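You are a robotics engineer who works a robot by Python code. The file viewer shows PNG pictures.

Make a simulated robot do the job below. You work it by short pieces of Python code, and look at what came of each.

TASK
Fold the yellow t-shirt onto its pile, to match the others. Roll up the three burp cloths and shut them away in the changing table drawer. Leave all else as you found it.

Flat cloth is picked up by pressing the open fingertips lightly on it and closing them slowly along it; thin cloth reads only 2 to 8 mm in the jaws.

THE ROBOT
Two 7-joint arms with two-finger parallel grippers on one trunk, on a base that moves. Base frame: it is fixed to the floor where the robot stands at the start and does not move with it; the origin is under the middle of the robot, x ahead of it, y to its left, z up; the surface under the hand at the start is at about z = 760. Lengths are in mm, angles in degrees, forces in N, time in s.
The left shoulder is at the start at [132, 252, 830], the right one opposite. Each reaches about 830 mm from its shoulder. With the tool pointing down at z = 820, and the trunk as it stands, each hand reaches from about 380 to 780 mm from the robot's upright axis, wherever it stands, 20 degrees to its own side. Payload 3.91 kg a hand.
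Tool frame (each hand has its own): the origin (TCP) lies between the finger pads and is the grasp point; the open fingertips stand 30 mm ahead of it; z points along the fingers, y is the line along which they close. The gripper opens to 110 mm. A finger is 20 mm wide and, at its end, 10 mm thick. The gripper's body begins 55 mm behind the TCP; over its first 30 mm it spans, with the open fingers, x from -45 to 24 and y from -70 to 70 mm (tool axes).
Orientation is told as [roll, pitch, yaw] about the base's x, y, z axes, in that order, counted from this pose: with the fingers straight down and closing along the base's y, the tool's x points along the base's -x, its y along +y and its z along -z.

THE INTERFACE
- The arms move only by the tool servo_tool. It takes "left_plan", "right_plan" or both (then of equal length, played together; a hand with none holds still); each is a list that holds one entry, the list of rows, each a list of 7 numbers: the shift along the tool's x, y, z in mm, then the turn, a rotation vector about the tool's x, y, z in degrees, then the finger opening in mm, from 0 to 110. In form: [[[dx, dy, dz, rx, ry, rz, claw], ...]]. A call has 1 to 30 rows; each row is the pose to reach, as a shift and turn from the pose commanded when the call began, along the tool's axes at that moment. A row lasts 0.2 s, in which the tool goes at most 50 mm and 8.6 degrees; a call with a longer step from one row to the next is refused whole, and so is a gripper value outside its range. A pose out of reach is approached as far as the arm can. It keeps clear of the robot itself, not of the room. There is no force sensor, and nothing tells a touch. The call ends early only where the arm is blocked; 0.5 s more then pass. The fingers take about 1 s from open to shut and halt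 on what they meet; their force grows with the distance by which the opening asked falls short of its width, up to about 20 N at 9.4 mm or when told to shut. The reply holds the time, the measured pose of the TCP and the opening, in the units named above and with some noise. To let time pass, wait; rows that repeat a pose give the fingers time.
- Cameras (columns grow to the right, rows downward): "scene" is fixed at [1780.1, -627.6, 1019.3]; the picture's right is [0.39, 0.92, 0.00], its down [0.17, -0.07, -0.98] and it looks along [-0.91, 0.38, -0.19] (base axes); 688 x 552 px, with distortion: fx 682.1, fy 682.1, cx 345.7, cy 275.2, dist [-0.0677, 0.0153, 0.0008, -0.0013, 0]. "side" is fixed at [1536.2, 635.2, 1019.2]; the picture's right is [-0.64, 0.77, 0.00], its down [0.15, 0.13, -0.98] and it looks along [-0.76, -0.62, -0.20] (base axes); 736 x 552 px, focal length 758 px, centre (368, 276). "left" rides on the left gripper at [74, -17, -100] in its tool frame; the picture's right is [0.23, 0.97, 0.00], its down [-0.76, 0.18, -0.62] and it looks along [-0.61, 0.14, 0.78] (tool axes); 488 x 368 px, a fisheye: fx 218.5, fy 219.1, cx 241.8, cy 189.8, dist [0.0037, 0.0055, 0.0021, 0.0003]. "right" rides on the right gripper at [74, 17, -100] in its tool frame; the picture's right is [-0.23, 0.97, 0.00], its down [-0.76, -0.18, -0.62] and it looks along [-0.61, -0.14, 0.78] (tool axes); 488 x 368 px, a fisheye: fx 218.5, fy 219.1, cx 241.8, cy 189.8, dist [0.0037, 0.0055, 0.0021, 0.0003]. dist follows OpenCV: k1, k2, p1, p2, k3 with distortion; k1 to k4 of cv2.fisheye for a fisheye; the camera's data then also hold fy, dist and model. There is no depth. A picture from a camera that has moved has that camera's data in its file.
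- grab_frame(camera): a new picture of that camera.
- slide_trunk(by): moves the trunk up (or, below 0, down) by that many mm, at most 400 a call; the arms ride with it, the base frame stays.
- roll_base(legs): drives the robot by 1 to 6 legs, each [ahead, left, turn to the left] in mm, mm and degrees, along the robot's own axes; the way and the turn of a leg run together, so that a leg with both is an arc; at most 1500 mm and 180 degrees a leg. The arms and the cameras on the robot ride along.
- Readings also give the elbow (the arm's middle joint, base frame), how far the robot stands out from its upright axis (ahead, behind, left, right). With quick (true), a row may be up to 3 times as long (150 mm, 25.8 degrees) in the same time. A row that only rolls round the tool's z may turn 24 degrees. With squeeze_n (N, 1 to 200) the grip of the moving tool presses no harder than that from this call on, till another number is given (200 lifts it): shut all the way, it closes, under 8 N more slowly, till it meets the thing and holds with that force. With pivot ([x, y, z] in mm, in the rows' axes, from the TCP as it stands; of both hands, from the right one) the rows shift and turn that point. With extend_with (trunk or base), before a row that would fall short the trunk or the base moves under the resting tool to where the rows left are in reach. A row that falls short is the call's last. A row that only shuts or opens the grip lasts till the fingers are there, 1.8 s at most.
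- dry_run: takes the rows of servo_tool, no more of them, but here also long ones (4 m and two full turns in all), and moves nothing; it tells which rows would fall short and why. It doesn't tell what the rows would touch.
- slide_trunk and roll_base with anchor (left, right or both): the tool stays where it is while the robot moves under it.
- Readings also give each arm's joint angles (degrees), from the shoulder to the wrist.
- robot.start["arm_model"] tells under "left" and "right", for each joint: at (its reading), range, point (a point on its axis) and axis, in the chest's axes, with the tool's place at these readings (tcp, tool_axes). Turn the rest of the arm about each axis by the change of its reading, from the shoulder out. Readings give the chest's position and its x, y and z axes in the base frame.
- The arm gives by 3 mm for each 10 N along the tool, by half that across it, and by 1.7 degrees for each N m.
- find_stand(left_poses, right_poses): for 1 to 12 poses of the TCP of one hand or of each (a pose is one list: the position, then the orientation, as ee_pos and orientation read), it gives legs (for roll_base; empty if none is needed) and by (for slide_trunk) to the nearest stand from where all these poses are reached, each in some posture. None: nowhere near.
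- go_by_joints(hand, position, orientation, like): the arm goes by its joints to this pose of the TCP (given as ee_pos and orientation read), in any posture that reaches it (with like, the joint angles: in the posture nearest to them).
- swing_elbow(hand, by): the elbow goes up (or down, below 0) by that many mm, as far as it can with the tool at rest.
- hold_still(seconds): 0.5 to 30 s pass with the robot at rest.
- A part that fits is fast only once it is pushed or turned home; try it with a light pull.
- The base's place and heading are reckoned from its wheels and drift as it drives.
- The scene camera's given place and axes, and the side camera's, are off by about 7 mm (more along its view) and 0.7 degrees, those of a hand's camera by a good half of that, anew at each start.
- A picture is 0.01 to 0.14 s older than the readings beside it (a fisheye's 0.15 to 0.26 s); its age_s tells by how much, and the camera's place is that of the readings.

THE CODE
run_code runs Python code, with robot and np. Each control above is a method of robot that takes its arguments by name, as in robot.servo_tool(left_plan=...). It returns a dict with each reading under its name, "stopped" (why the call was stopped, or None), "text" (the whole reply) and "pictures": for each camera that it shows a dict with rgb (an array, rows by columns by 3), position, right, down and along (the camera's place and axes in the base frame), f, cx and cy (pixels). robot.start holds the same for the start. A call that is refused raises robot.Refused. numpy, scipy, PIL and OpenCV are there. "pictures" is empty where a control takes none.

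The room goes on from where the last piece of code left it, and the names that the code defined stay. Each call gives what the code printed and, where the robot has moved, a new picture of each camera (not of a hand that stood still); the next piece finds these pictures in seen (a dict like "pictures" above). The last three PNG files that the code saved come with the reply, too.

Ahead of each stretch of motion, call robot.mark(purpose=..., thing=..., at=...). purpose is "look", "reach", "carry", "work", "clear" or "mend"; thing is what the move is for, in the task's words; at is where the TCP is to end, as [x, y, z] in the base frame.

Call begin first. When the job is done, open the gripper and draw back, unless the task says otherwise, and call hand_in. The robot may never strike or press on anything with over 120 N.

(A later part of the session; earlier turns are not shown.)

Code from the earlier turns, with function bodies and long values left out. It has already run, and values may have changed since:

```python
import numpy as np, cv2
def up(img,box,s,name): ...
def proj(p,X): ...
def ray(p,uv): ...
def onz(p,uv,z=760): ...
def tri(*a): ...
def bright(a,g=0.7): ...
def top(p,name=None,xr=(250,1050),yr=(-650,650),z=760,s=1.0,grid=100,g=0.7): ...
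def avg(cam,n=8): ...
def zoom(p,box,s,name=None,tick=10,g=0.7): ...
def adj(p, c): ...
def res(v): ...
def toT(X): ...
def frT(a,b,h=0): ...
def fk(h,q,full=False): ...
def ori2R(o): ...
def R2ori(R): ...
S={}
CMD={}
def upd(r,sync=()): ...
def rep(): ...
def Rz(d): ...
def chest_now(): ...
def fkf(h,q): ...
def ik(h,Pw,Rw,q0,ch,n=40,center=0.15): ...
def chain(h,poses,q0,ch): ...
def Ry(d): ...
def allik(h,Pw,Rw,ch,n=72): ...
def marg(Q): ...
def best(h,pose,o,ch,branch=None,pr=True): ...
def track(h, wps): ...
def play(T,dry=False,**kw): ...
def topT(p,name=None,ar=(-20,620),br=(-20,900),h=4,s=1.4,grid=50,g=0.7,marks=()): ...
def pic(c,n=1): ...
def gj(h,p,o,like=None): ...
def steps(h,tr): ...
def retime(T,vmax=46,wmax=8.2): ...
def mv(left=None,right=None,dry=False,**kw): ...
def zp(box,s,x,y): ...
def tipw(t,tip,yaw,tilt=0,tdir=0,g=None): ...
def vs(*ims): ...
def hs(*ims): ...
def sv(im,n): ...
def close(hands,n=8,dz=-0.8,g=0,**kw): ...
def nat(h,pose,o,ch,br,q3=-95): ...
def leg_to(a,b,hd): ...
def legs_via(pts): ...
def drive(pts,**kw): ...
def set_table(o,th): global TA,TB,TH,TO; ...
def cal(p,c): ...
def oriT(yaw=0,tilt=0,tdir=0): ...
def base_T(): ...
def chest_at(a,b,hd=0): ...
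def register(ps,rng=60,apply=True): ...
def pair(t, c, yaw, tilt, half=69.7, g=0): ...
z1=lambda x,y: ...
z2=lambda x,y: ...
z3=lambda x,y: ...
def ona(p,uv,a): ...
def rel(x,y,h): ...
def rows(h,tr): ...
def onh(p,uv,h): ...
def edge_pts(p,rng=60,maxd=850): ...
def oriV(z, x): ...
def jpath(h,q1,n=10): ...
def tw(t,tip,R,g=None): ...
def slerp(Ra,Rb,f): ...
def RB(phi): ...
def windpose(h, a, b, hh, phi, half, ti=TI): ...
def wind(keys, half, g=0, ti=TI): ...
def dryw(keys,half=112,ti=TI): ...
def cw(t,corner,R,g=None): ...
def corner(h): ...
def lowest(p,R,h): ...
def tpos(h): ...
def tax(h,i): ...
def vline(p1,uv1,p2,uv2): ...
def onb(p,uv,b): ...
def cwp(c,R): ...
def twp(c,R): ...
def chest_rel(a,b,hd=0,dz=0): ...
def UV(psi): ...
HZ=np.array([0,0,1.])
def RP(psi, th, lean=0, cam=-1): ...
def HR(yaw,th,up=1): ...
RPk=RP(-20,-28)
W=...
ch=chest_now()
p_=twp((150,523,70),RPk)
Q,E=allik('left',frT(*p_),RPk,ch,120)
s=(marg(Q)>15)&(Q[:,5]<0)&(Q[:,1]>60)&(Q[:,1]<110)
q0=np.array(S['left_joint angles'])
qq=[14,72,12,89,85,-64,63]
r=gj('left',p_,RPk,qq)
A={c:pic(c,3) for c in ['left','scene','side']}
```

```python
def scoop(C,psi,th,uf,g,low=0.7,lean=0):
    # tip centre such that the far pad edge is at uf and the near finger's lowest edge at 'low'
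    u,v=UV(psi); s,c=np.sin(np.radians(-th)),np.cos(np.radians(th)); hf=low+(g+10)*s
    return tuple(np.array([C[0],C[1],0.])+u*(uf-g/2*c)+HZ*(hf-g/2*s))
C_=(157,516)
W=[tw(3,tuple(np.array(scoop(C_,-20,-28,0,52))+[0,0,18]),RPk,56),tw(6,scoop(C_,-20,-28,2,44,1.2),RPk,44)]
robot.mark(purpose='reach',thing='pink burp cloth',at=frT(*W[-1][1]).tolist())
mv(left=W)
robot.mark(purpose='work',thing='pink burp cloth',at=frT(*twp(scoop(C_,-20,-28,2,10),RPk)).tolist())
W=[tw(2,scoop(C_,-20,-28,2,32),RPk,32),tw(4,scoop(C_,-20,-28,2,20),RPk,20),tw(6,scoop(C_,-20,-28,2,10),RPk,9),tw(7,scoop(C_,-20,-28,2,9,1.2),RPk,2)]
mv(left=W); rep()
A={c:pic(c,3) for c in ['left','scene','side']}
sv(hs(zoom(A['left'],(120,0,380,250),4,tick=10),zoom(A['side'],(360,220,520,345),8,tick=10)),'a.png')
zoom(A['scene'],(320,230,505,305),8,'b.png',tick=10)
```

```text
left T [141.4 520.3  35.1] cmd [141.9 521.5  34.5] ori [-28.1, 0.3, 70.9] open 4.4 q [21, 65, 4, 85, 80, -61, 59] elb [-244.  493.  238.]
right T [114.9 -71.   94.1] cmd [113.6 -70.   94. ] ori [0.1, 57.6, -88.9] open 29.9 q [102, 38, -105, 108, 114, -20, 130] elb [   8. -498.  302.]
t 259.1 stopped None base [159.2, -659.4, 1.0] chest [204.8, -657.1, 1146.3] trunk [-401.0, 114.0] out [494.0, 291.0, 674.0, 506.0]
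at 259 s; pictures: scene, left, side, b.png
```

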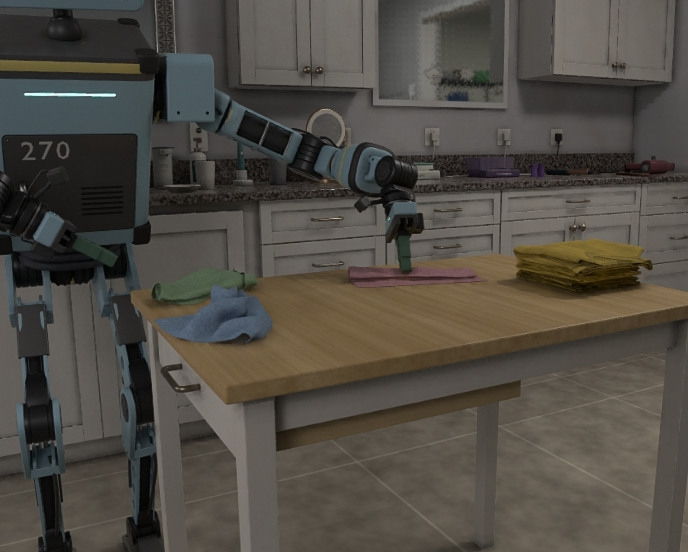

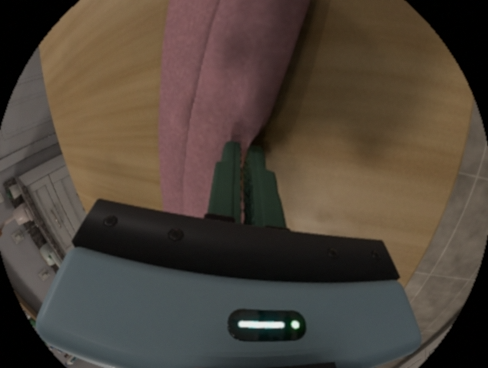

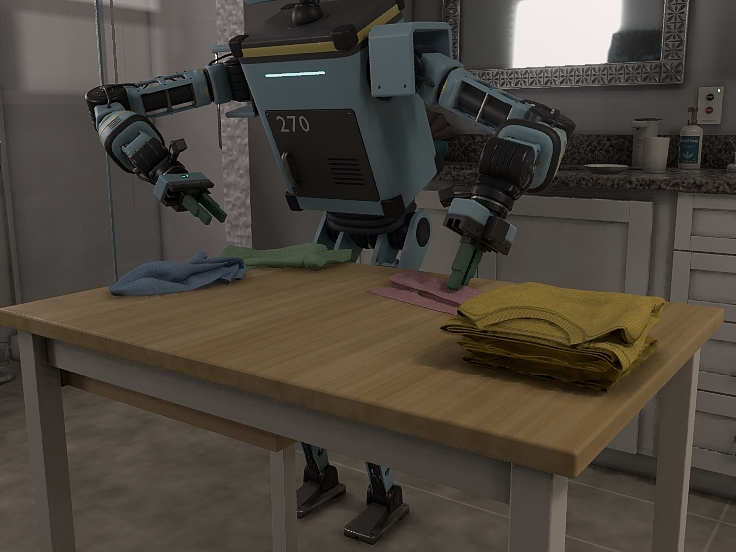

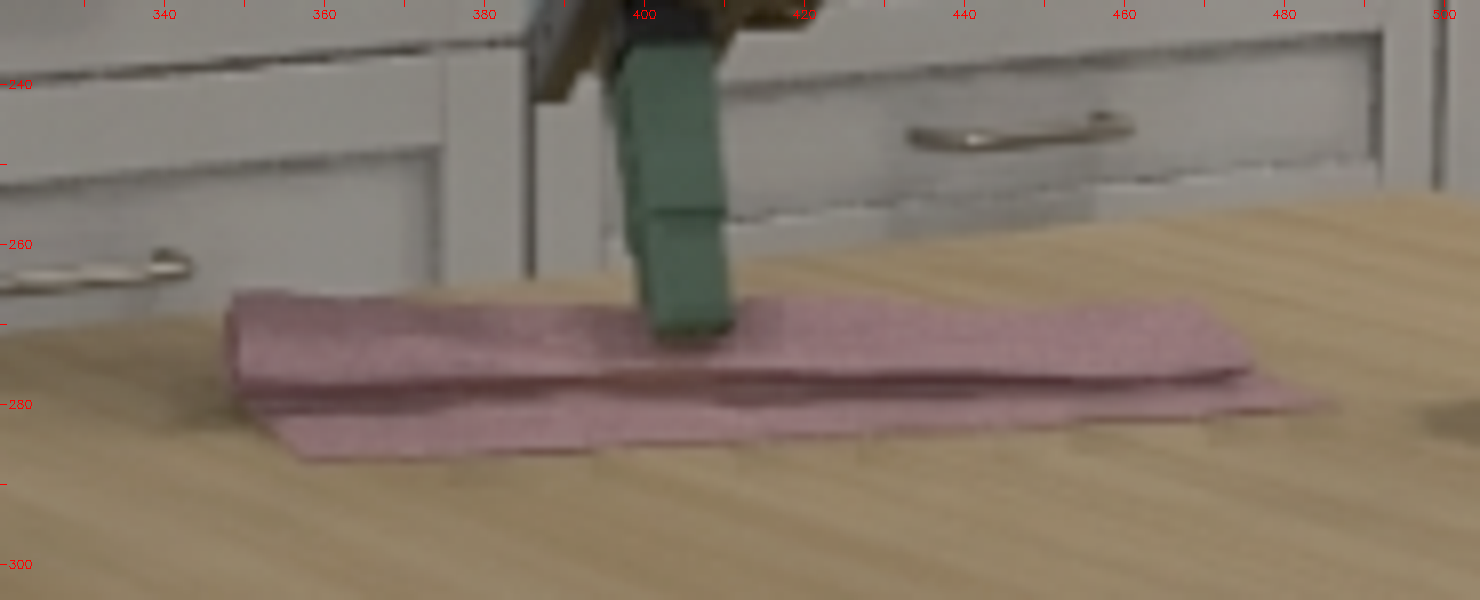

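```python
A={c:pic(c,5) for c in ['left','scene','side']}
zoom(A['left'],(150,60,330,240),7,'d.png',tick=10)
zoom(A['side'],(360,240,500,325),10,'e.png',tick=10)
print(S['left_opening'])
```

```text
4.4
at 259 s; pictures: d.png, e.png
```

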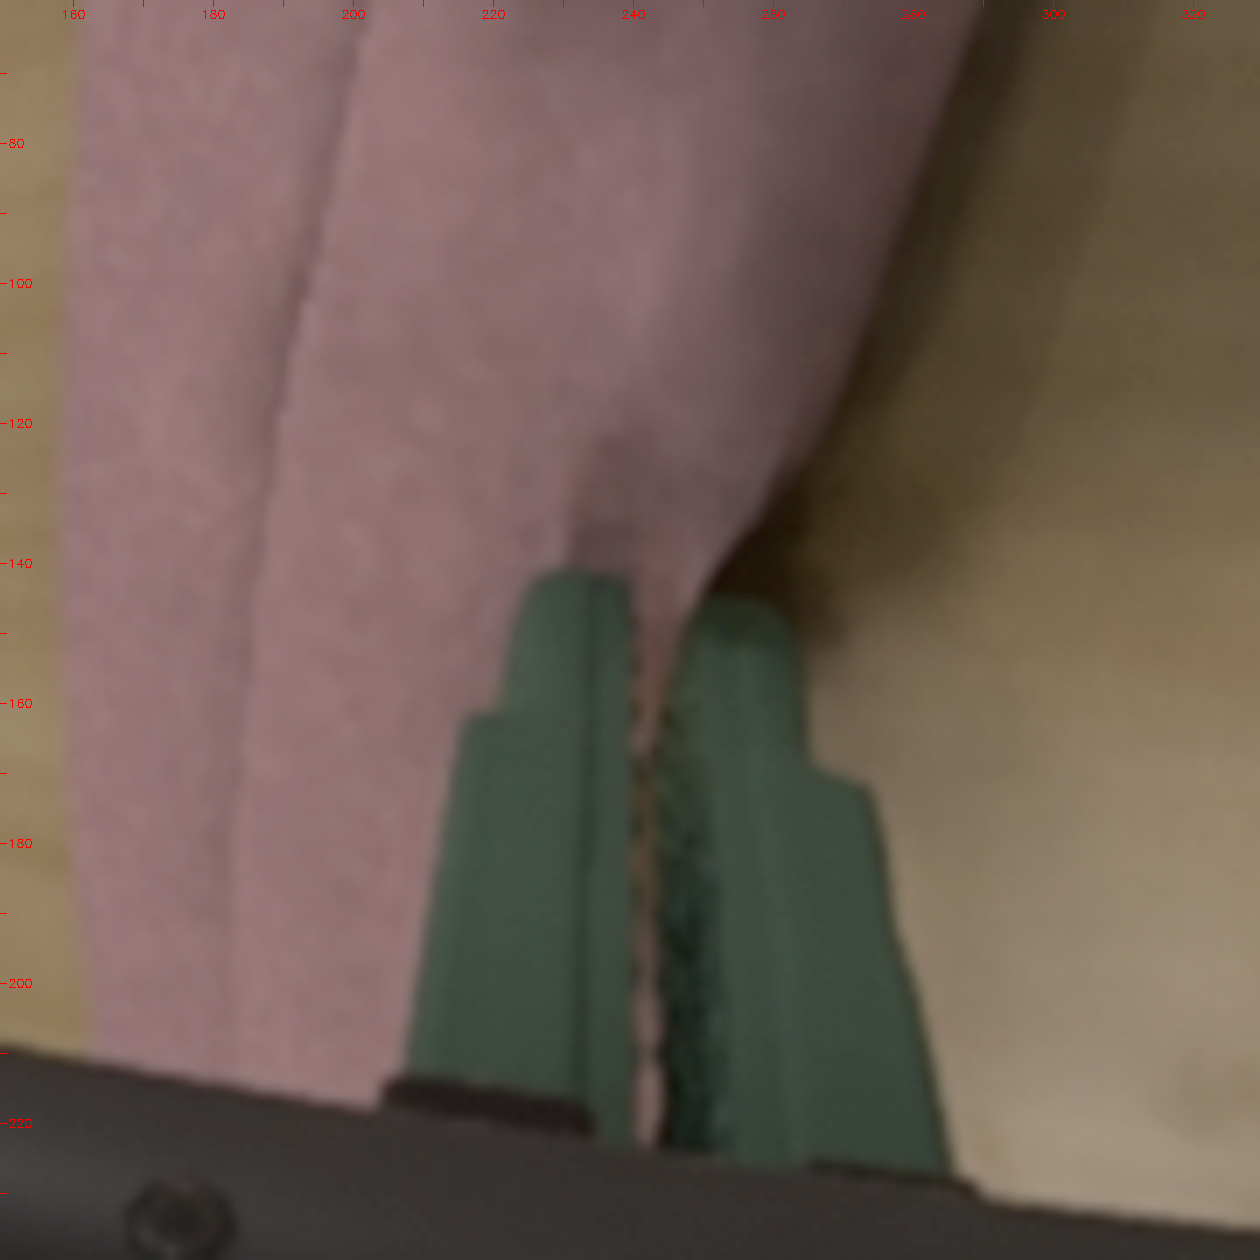

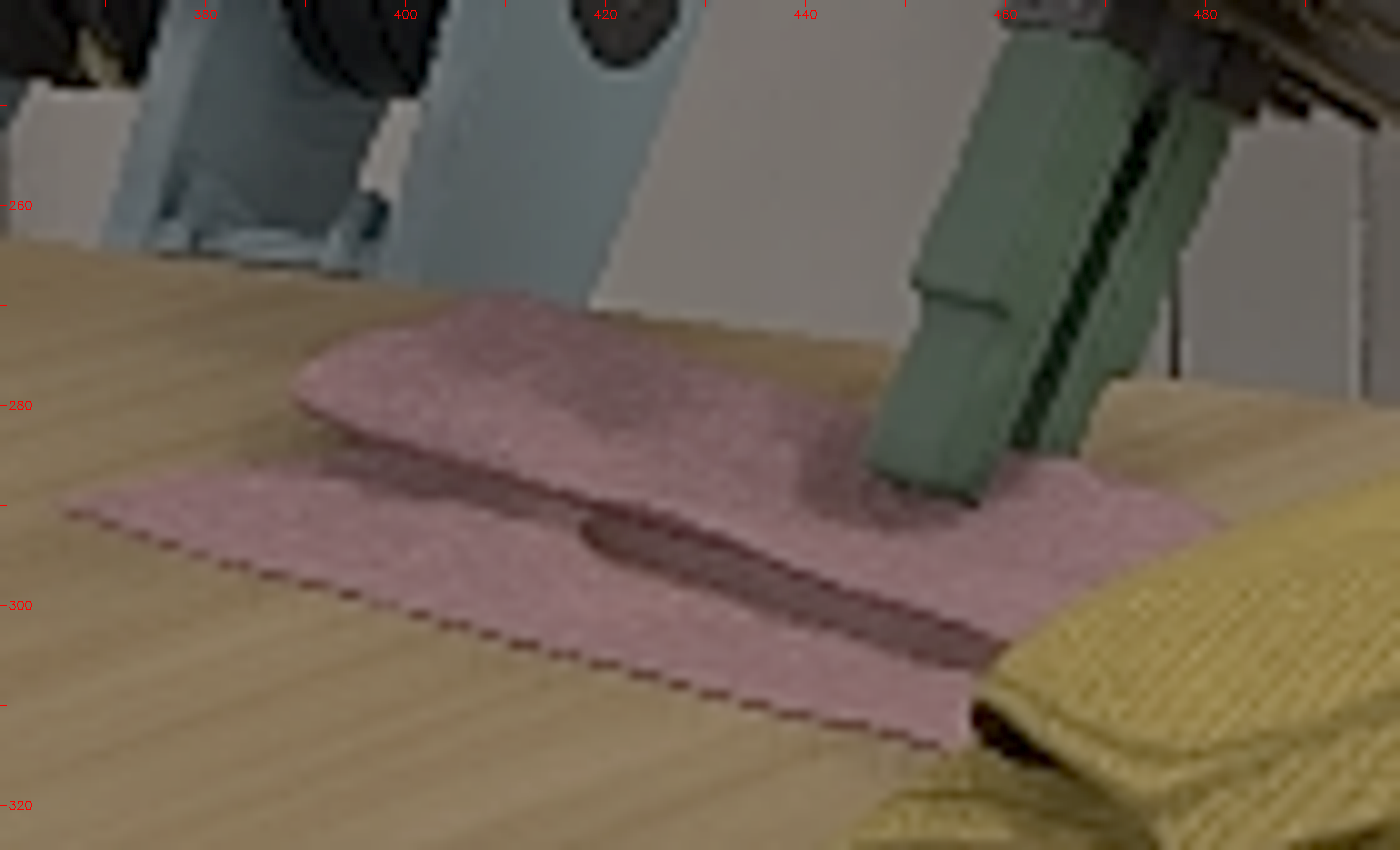

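```python
def uh(C,psi,u_,h_,v_=0):
    u,v=UV(psi); return tuple(np.array([C[0],C[1],0.])+u*u_+v*v_+HZ*h_)
W=[tw(3,uh(C_,-20,-10,30,-4),RP(-20,-16),0),tw(7,uh(C_,-20,-28,54,-15),RP(-20,4),0)]
robot.mark(purpose='work',thing='pink burp cloth',at=frT(*W[-1][1]).tolist())
mv(left=W); rep()
A={c:pic(c,4) for c in ['left','scene','side','right']}
zoom(A['side'],(340,220,520,325),8,'e.png',tick=10)
zoom(A['scene'],(310,220,495,305),8,'f.png',tick=10)
```

```text
left T [127.  510.6  84. ] cmd [127.5 510.8  83.9] ori [4.0, 0.0, 71.0] open 4.0 q [53, 66, -20, 83, 66, -99, 71] elb [-169.  484.  261.]
right T [115.2 -70.9  94. ] cmd [113.6 -70.   94. ] ori [0.1, 57.6, -88.9] open 29.9 q [102, 38, -105, 108, 114, -20, 130] elb [  10. -502.  304.]
t 260.8 stopped None base [159.2, -659.4, 1.0] chest [205.1, -657.1, 1146.3] trunk [-401.0, 114.0] out [517.0, 290.0, 637.0, 506.0]
at 261 s; pictures: scene, left, side, e.png, f.png
```

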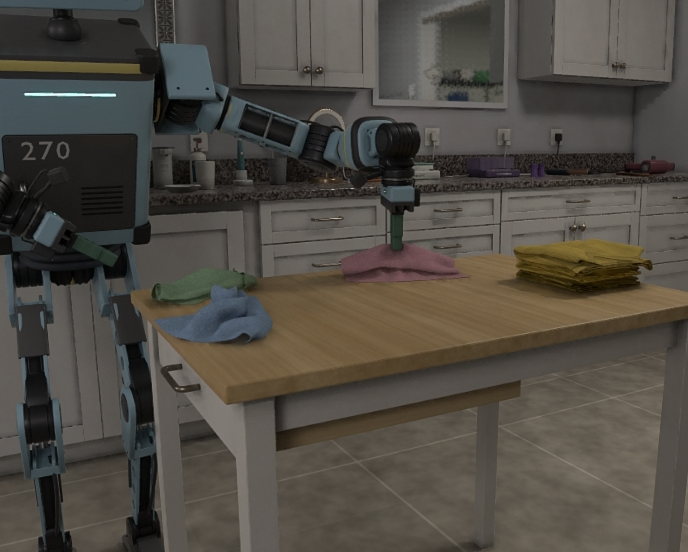

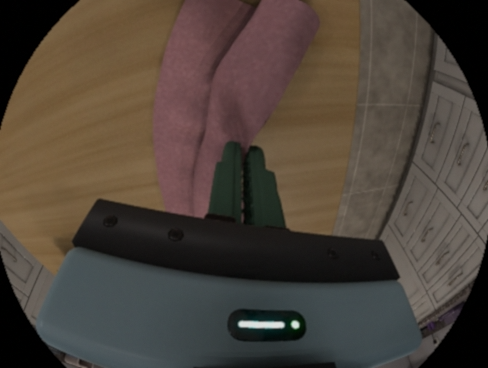

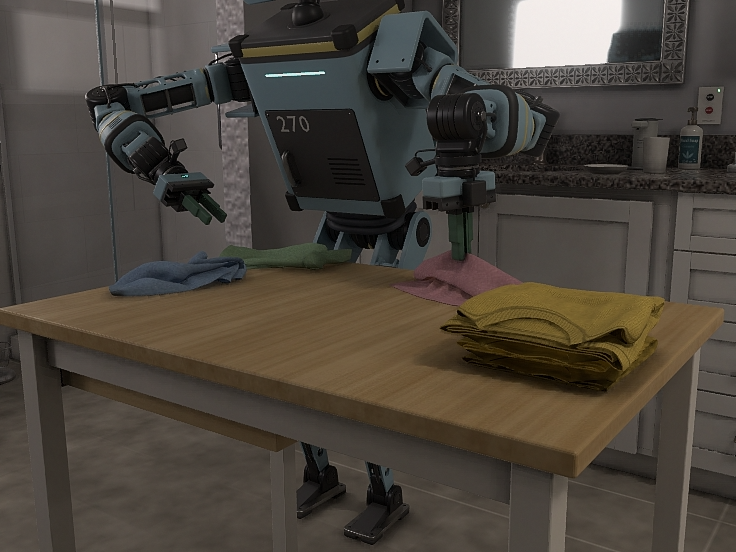

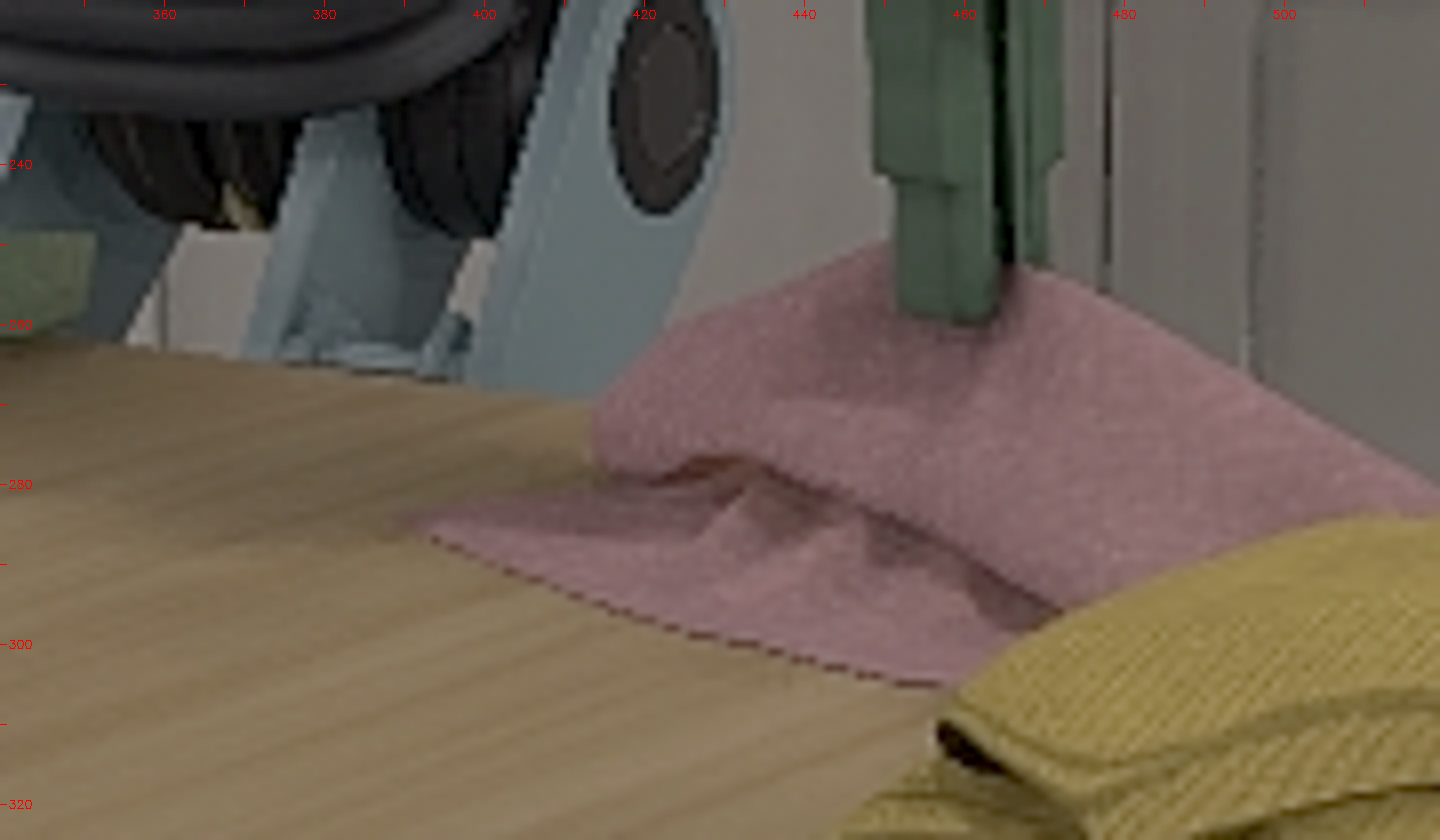

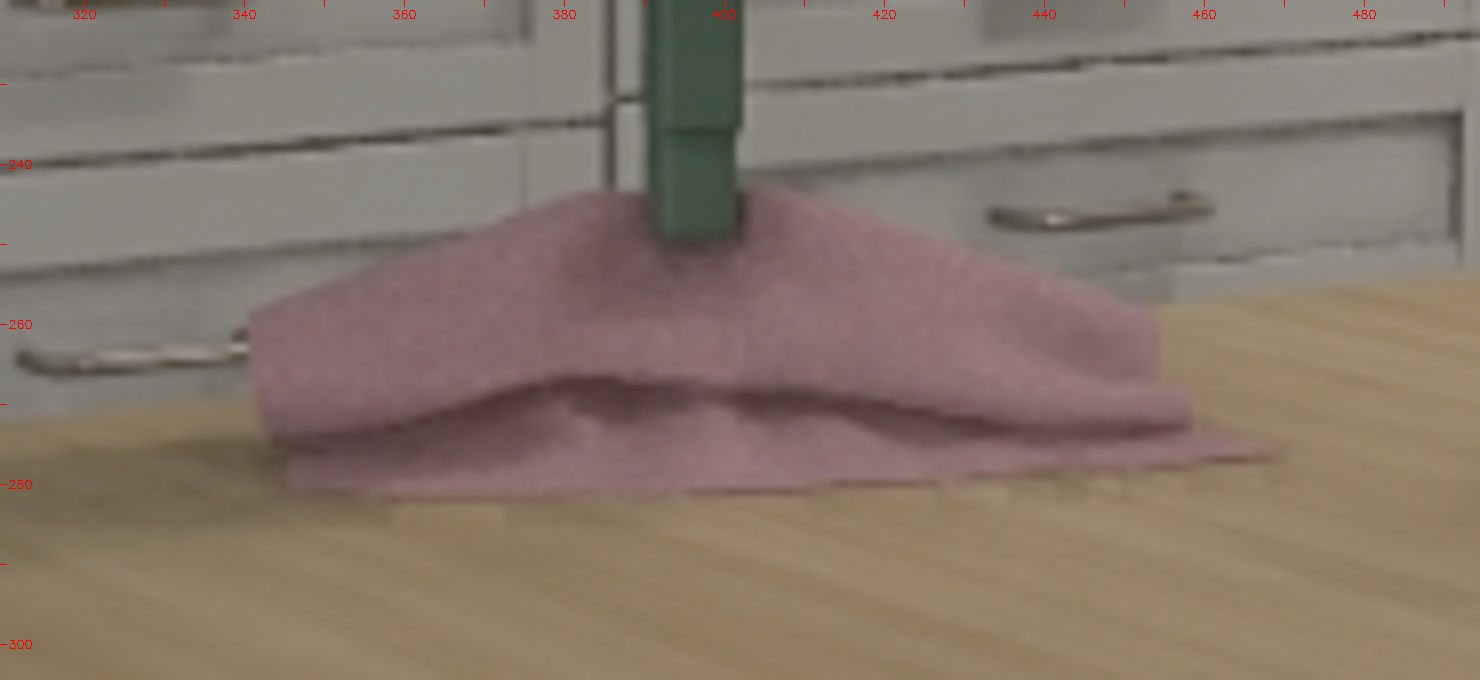

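```python
W=[tw(3,uh(C_,-20,-8,45,-20),RP(-20,14),0),tw(6,uh(C_,-20,16,30,-25),RP(-20,21),0),tw(9,uh(C_,-20,32,17,-28),RP(-20,24),0)]
r=mv(left=W,dry=True)
if 'every row' in r['text']:
    robot.mark(purpose='work',thing='pink burp cloth',at=frT(*W[-1][1]).tolist())
    mv(left=W); rep()
    A={c:pic(c,4) for c in ['left','scene','side','right']}
    zoom(A['side'],(340,220,520,325),8,'e.png',tick=10)
    zoom(A['scene'],(310,220,495,305),8,'f.png',tick=10)
```

```text
left rows 9 max step 11.4 mm 3.6 deg
every row is in reach
left T [188.8 475.   45.3] cmd [189.  474.6  44.4] ori [24.2, -0.1, 71.2] open 3.9 q [79, 43, -40, 51, 46, -111, 64] elb [-45. 398. 238.]
right T [115.1 -70.9  94.1] cmd [113.6 -70.   94. ] ori [0.1, 57.6, -88.9] open 29.9 q [102, 38, -105, 108, 114, -20, 130] elb [  10. -502.  304.]
t 263.1 stopped None base [159.2, -659.4, 1.0] chest [205.0, -657.1, 1146.3] trunk [-401.0, 114.0] out [635.0, 290.0, 578.0, 506.0]
at 263 s; pictures: scene, left, side, e.png, f.png
```

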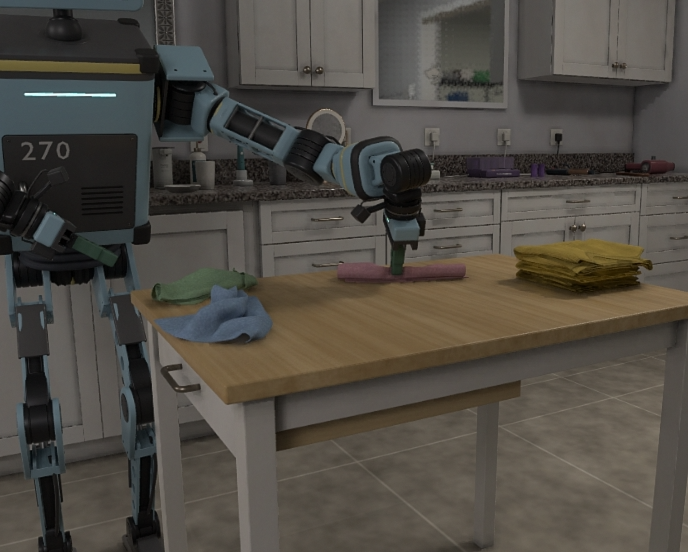

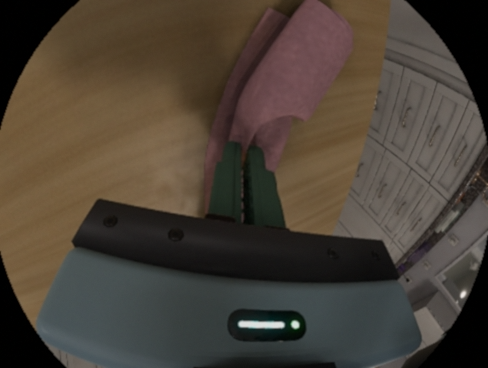

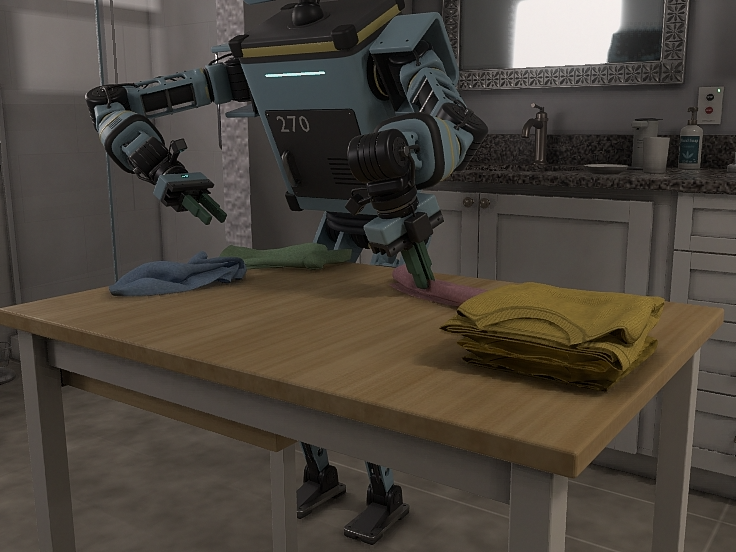

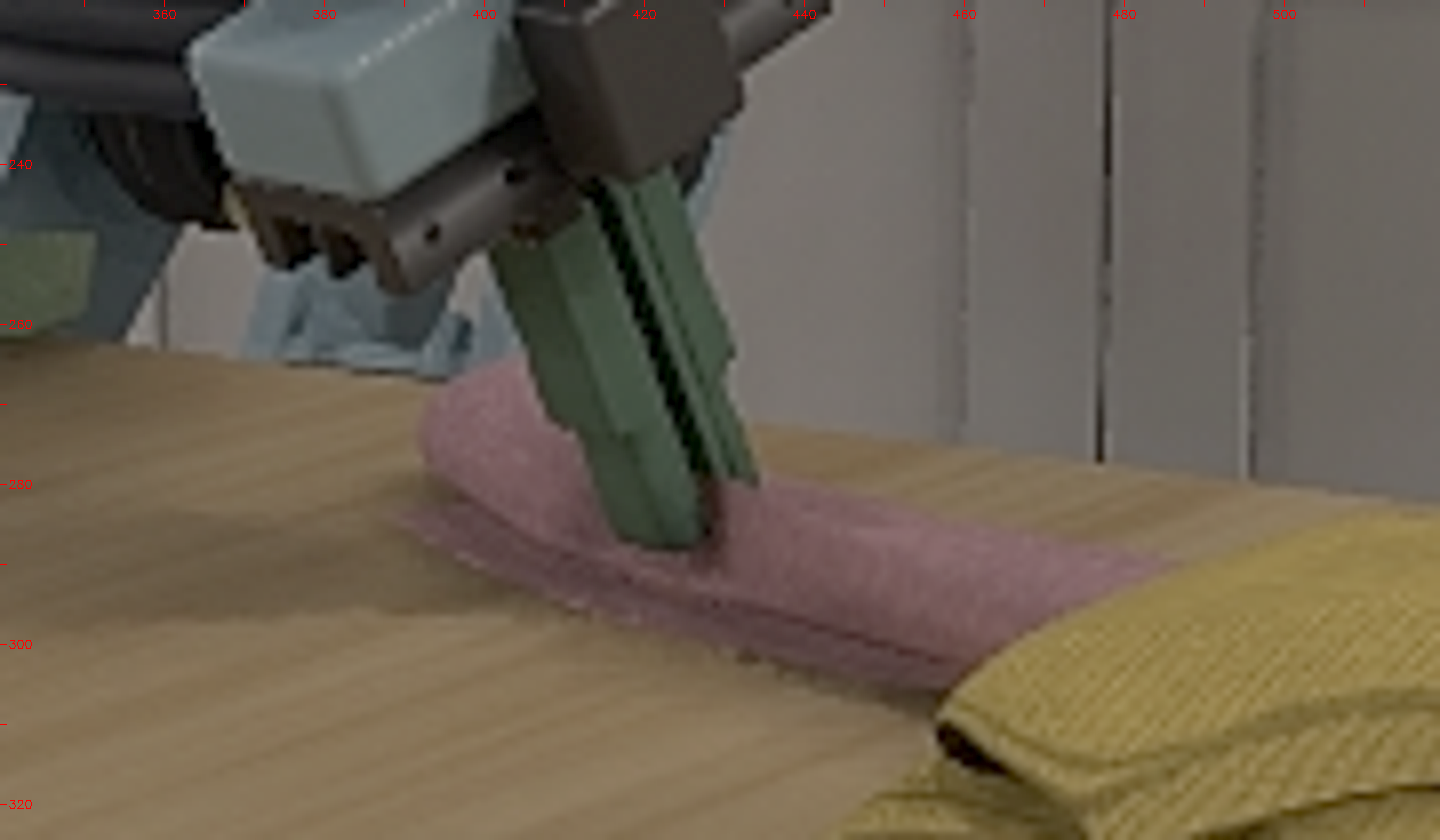

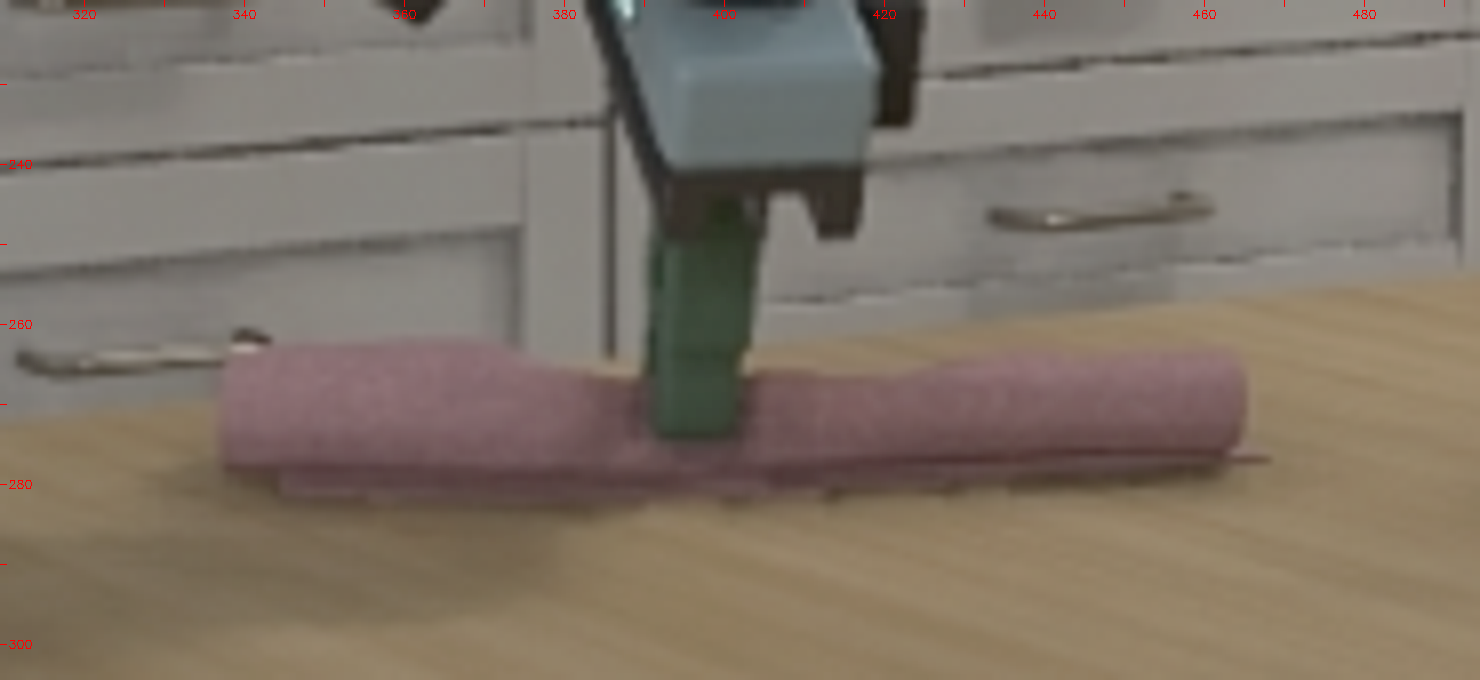

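```python
W=[tw(3,uh(C_,-20,50,16,-28),RP(-20,23),0),tw(6,uh(C_,-20,68,11,-28),RP(-20,20),0)]
r=mv(left=W,dry=True)
if 'every row' in r['text']:
    robot.mark(purpose='work',thing='pink burp cloth',at=frT(*W[-1][1]).tolist())
    mv(left=W); rep()
    A={c:pic(c,4) for c in ['left','scene','side','right']}
    zoom(A['side'],(340,220,520,325),8,'e.png',tick=10)
    zoom(A['scene'],(310,220,495,305),8,'f.png',tick=10)
```

```text
left rows 6 max step 6.6 mm 1.2 deg
every row is in reach
left T [220.1 462.7  41.2] cmd [221.  462.9  39.2] ori [20.2, -0.3, 71.0] open 4.1 q [83, 39, -40, 43, 44, -106, 62] elb [-21. 383. 247.]
right T [114.6 -70.9  94.3] cmd [113.6 -70.   94. ] ori [0.1, 57.6, -88.9] open 29.9 q [102, 38, -105, 108, 114, -20, 130] elb [   9. -501.  302.]
t 264.8 stopped None base [159.1, -659.4, 1.0] chest [204.4, -657.1, 1146.4] trunk [-401.0, 114.0] out [654.0, 291.0, 567.0, 506.0]
at 265 s; pictures: scene, left, side, e.png, f.png
```

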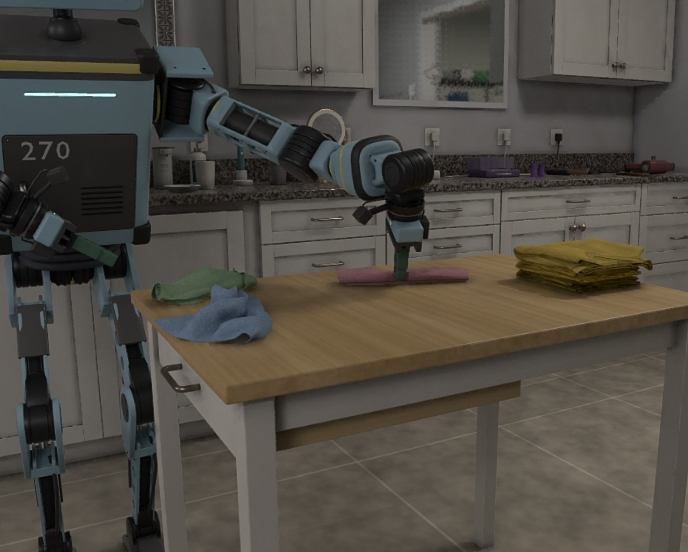

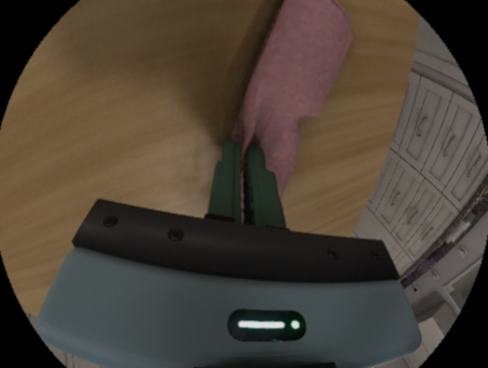

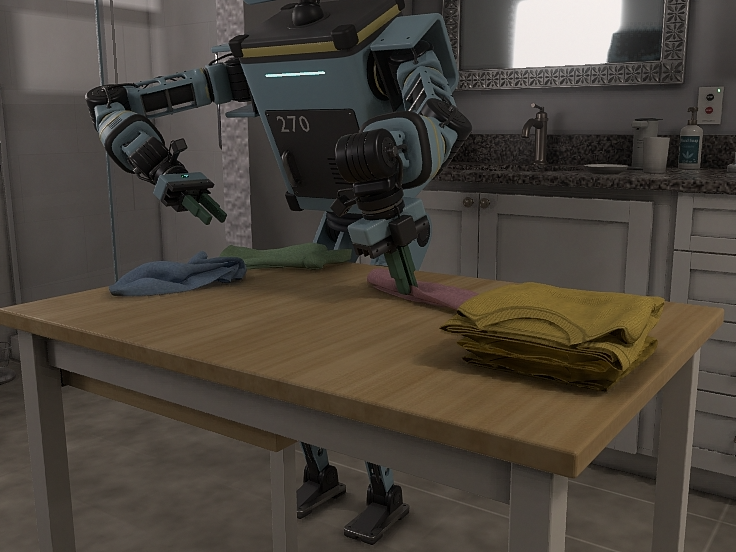

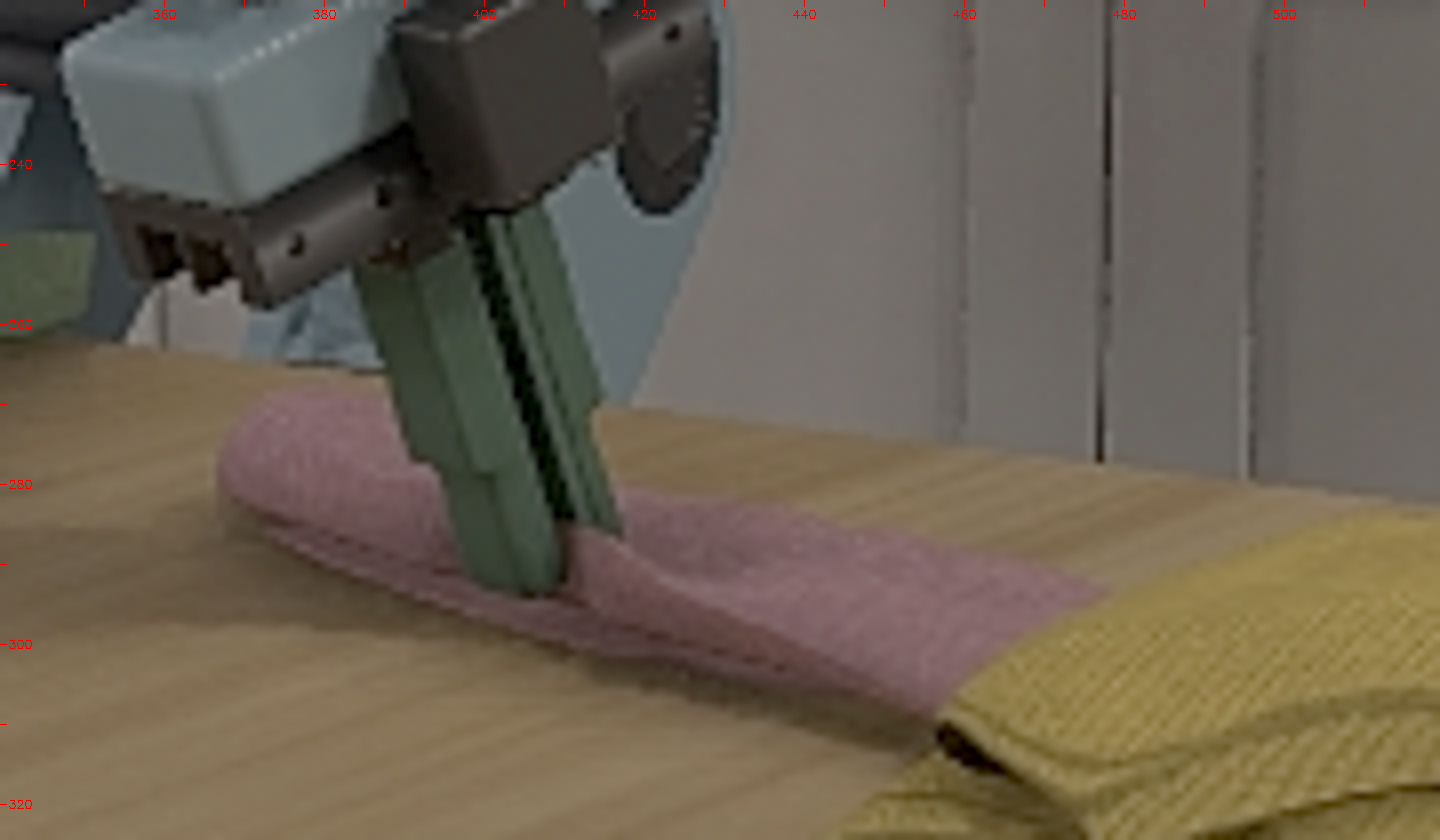

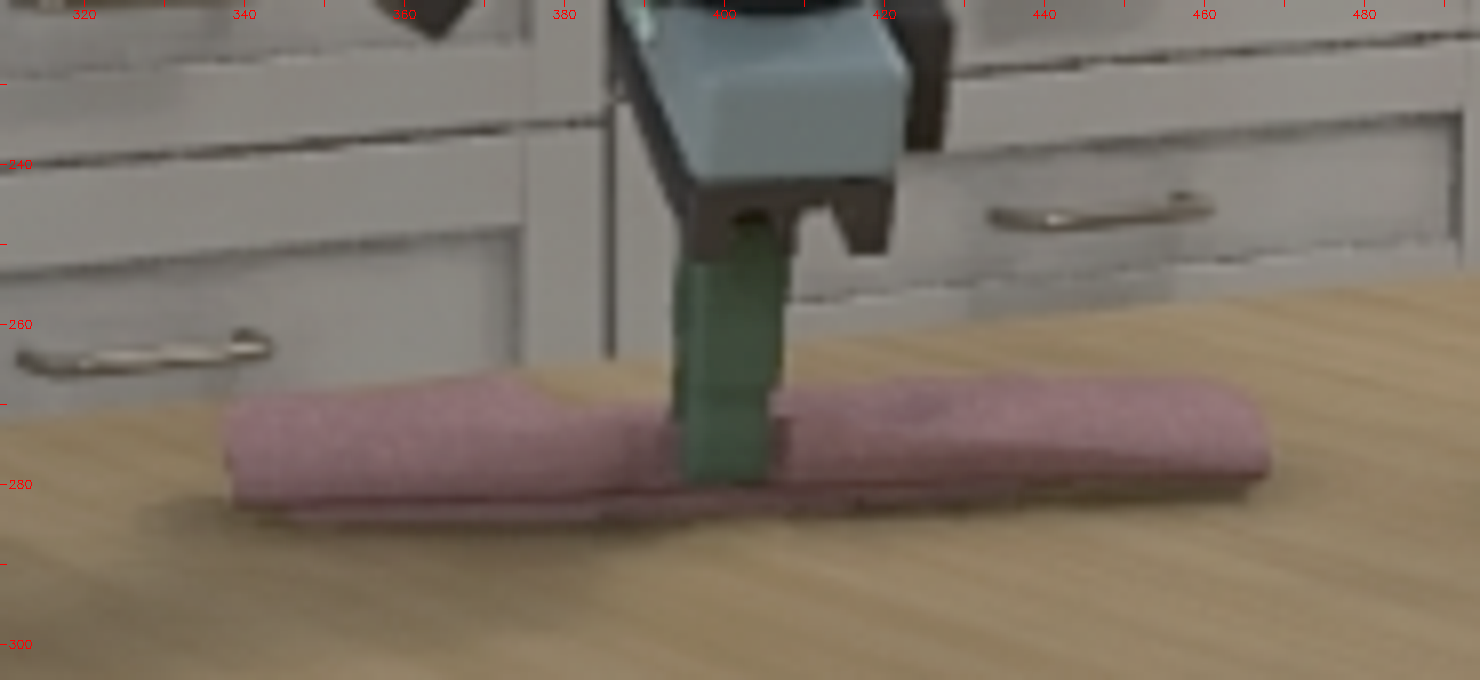

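```python
W=[tw(2,uh(C_,-20,73,12,-28),RP(-20,20),14),tw(5,uh(C_,-20,78,45,-28),RP(-20,14),24),tw(9,uh(C_,-20,48,75,-28),RP(-20,0),80)]
robot.mark(purpose='clear',thing='pink burp cloth',at=frT(*W[-1][1]).tolist())
mv(left=W); rep()
A={c:pic(c,4) for c in ['left','scene','side','right']}
topT(A['left'],'a.png',ar=(60,340),br=(320,670),h=12,s=4,grid=20)
zoom(A['side'],(340,220,520,325),8,'e.png',tick=10)
zoom(A['scene'],(310,220,495,305),8,'f.png',tick=10)
```

```text
left T [192.6 473.3 105.1] cmd [192.5 473.3 105. ] ori [0.1, 0.0, 70.9] open 79.7 q [67, 56, -25, 77, 60, -102, 72] elb [-111.  458.  244.]
right T [115.1 -71.   94.1] cmd [113.6 -70.   94. ] ori [0.1, 57.6, -88.9] open 29.9 q [103, 38, -105, 108, 114, -20, 131] elb [   8. -501.  299.]
t 267.2 stopped None base [159.2, -659.4, 1.0] chest [205.3, -659.3, 1145.2] trunk [-401.0, 114.0] out [576.0, 291.0, 607.0, 506.0]
at 267 s; pictures: scene, left, side, a.png, e.png, f.png
```

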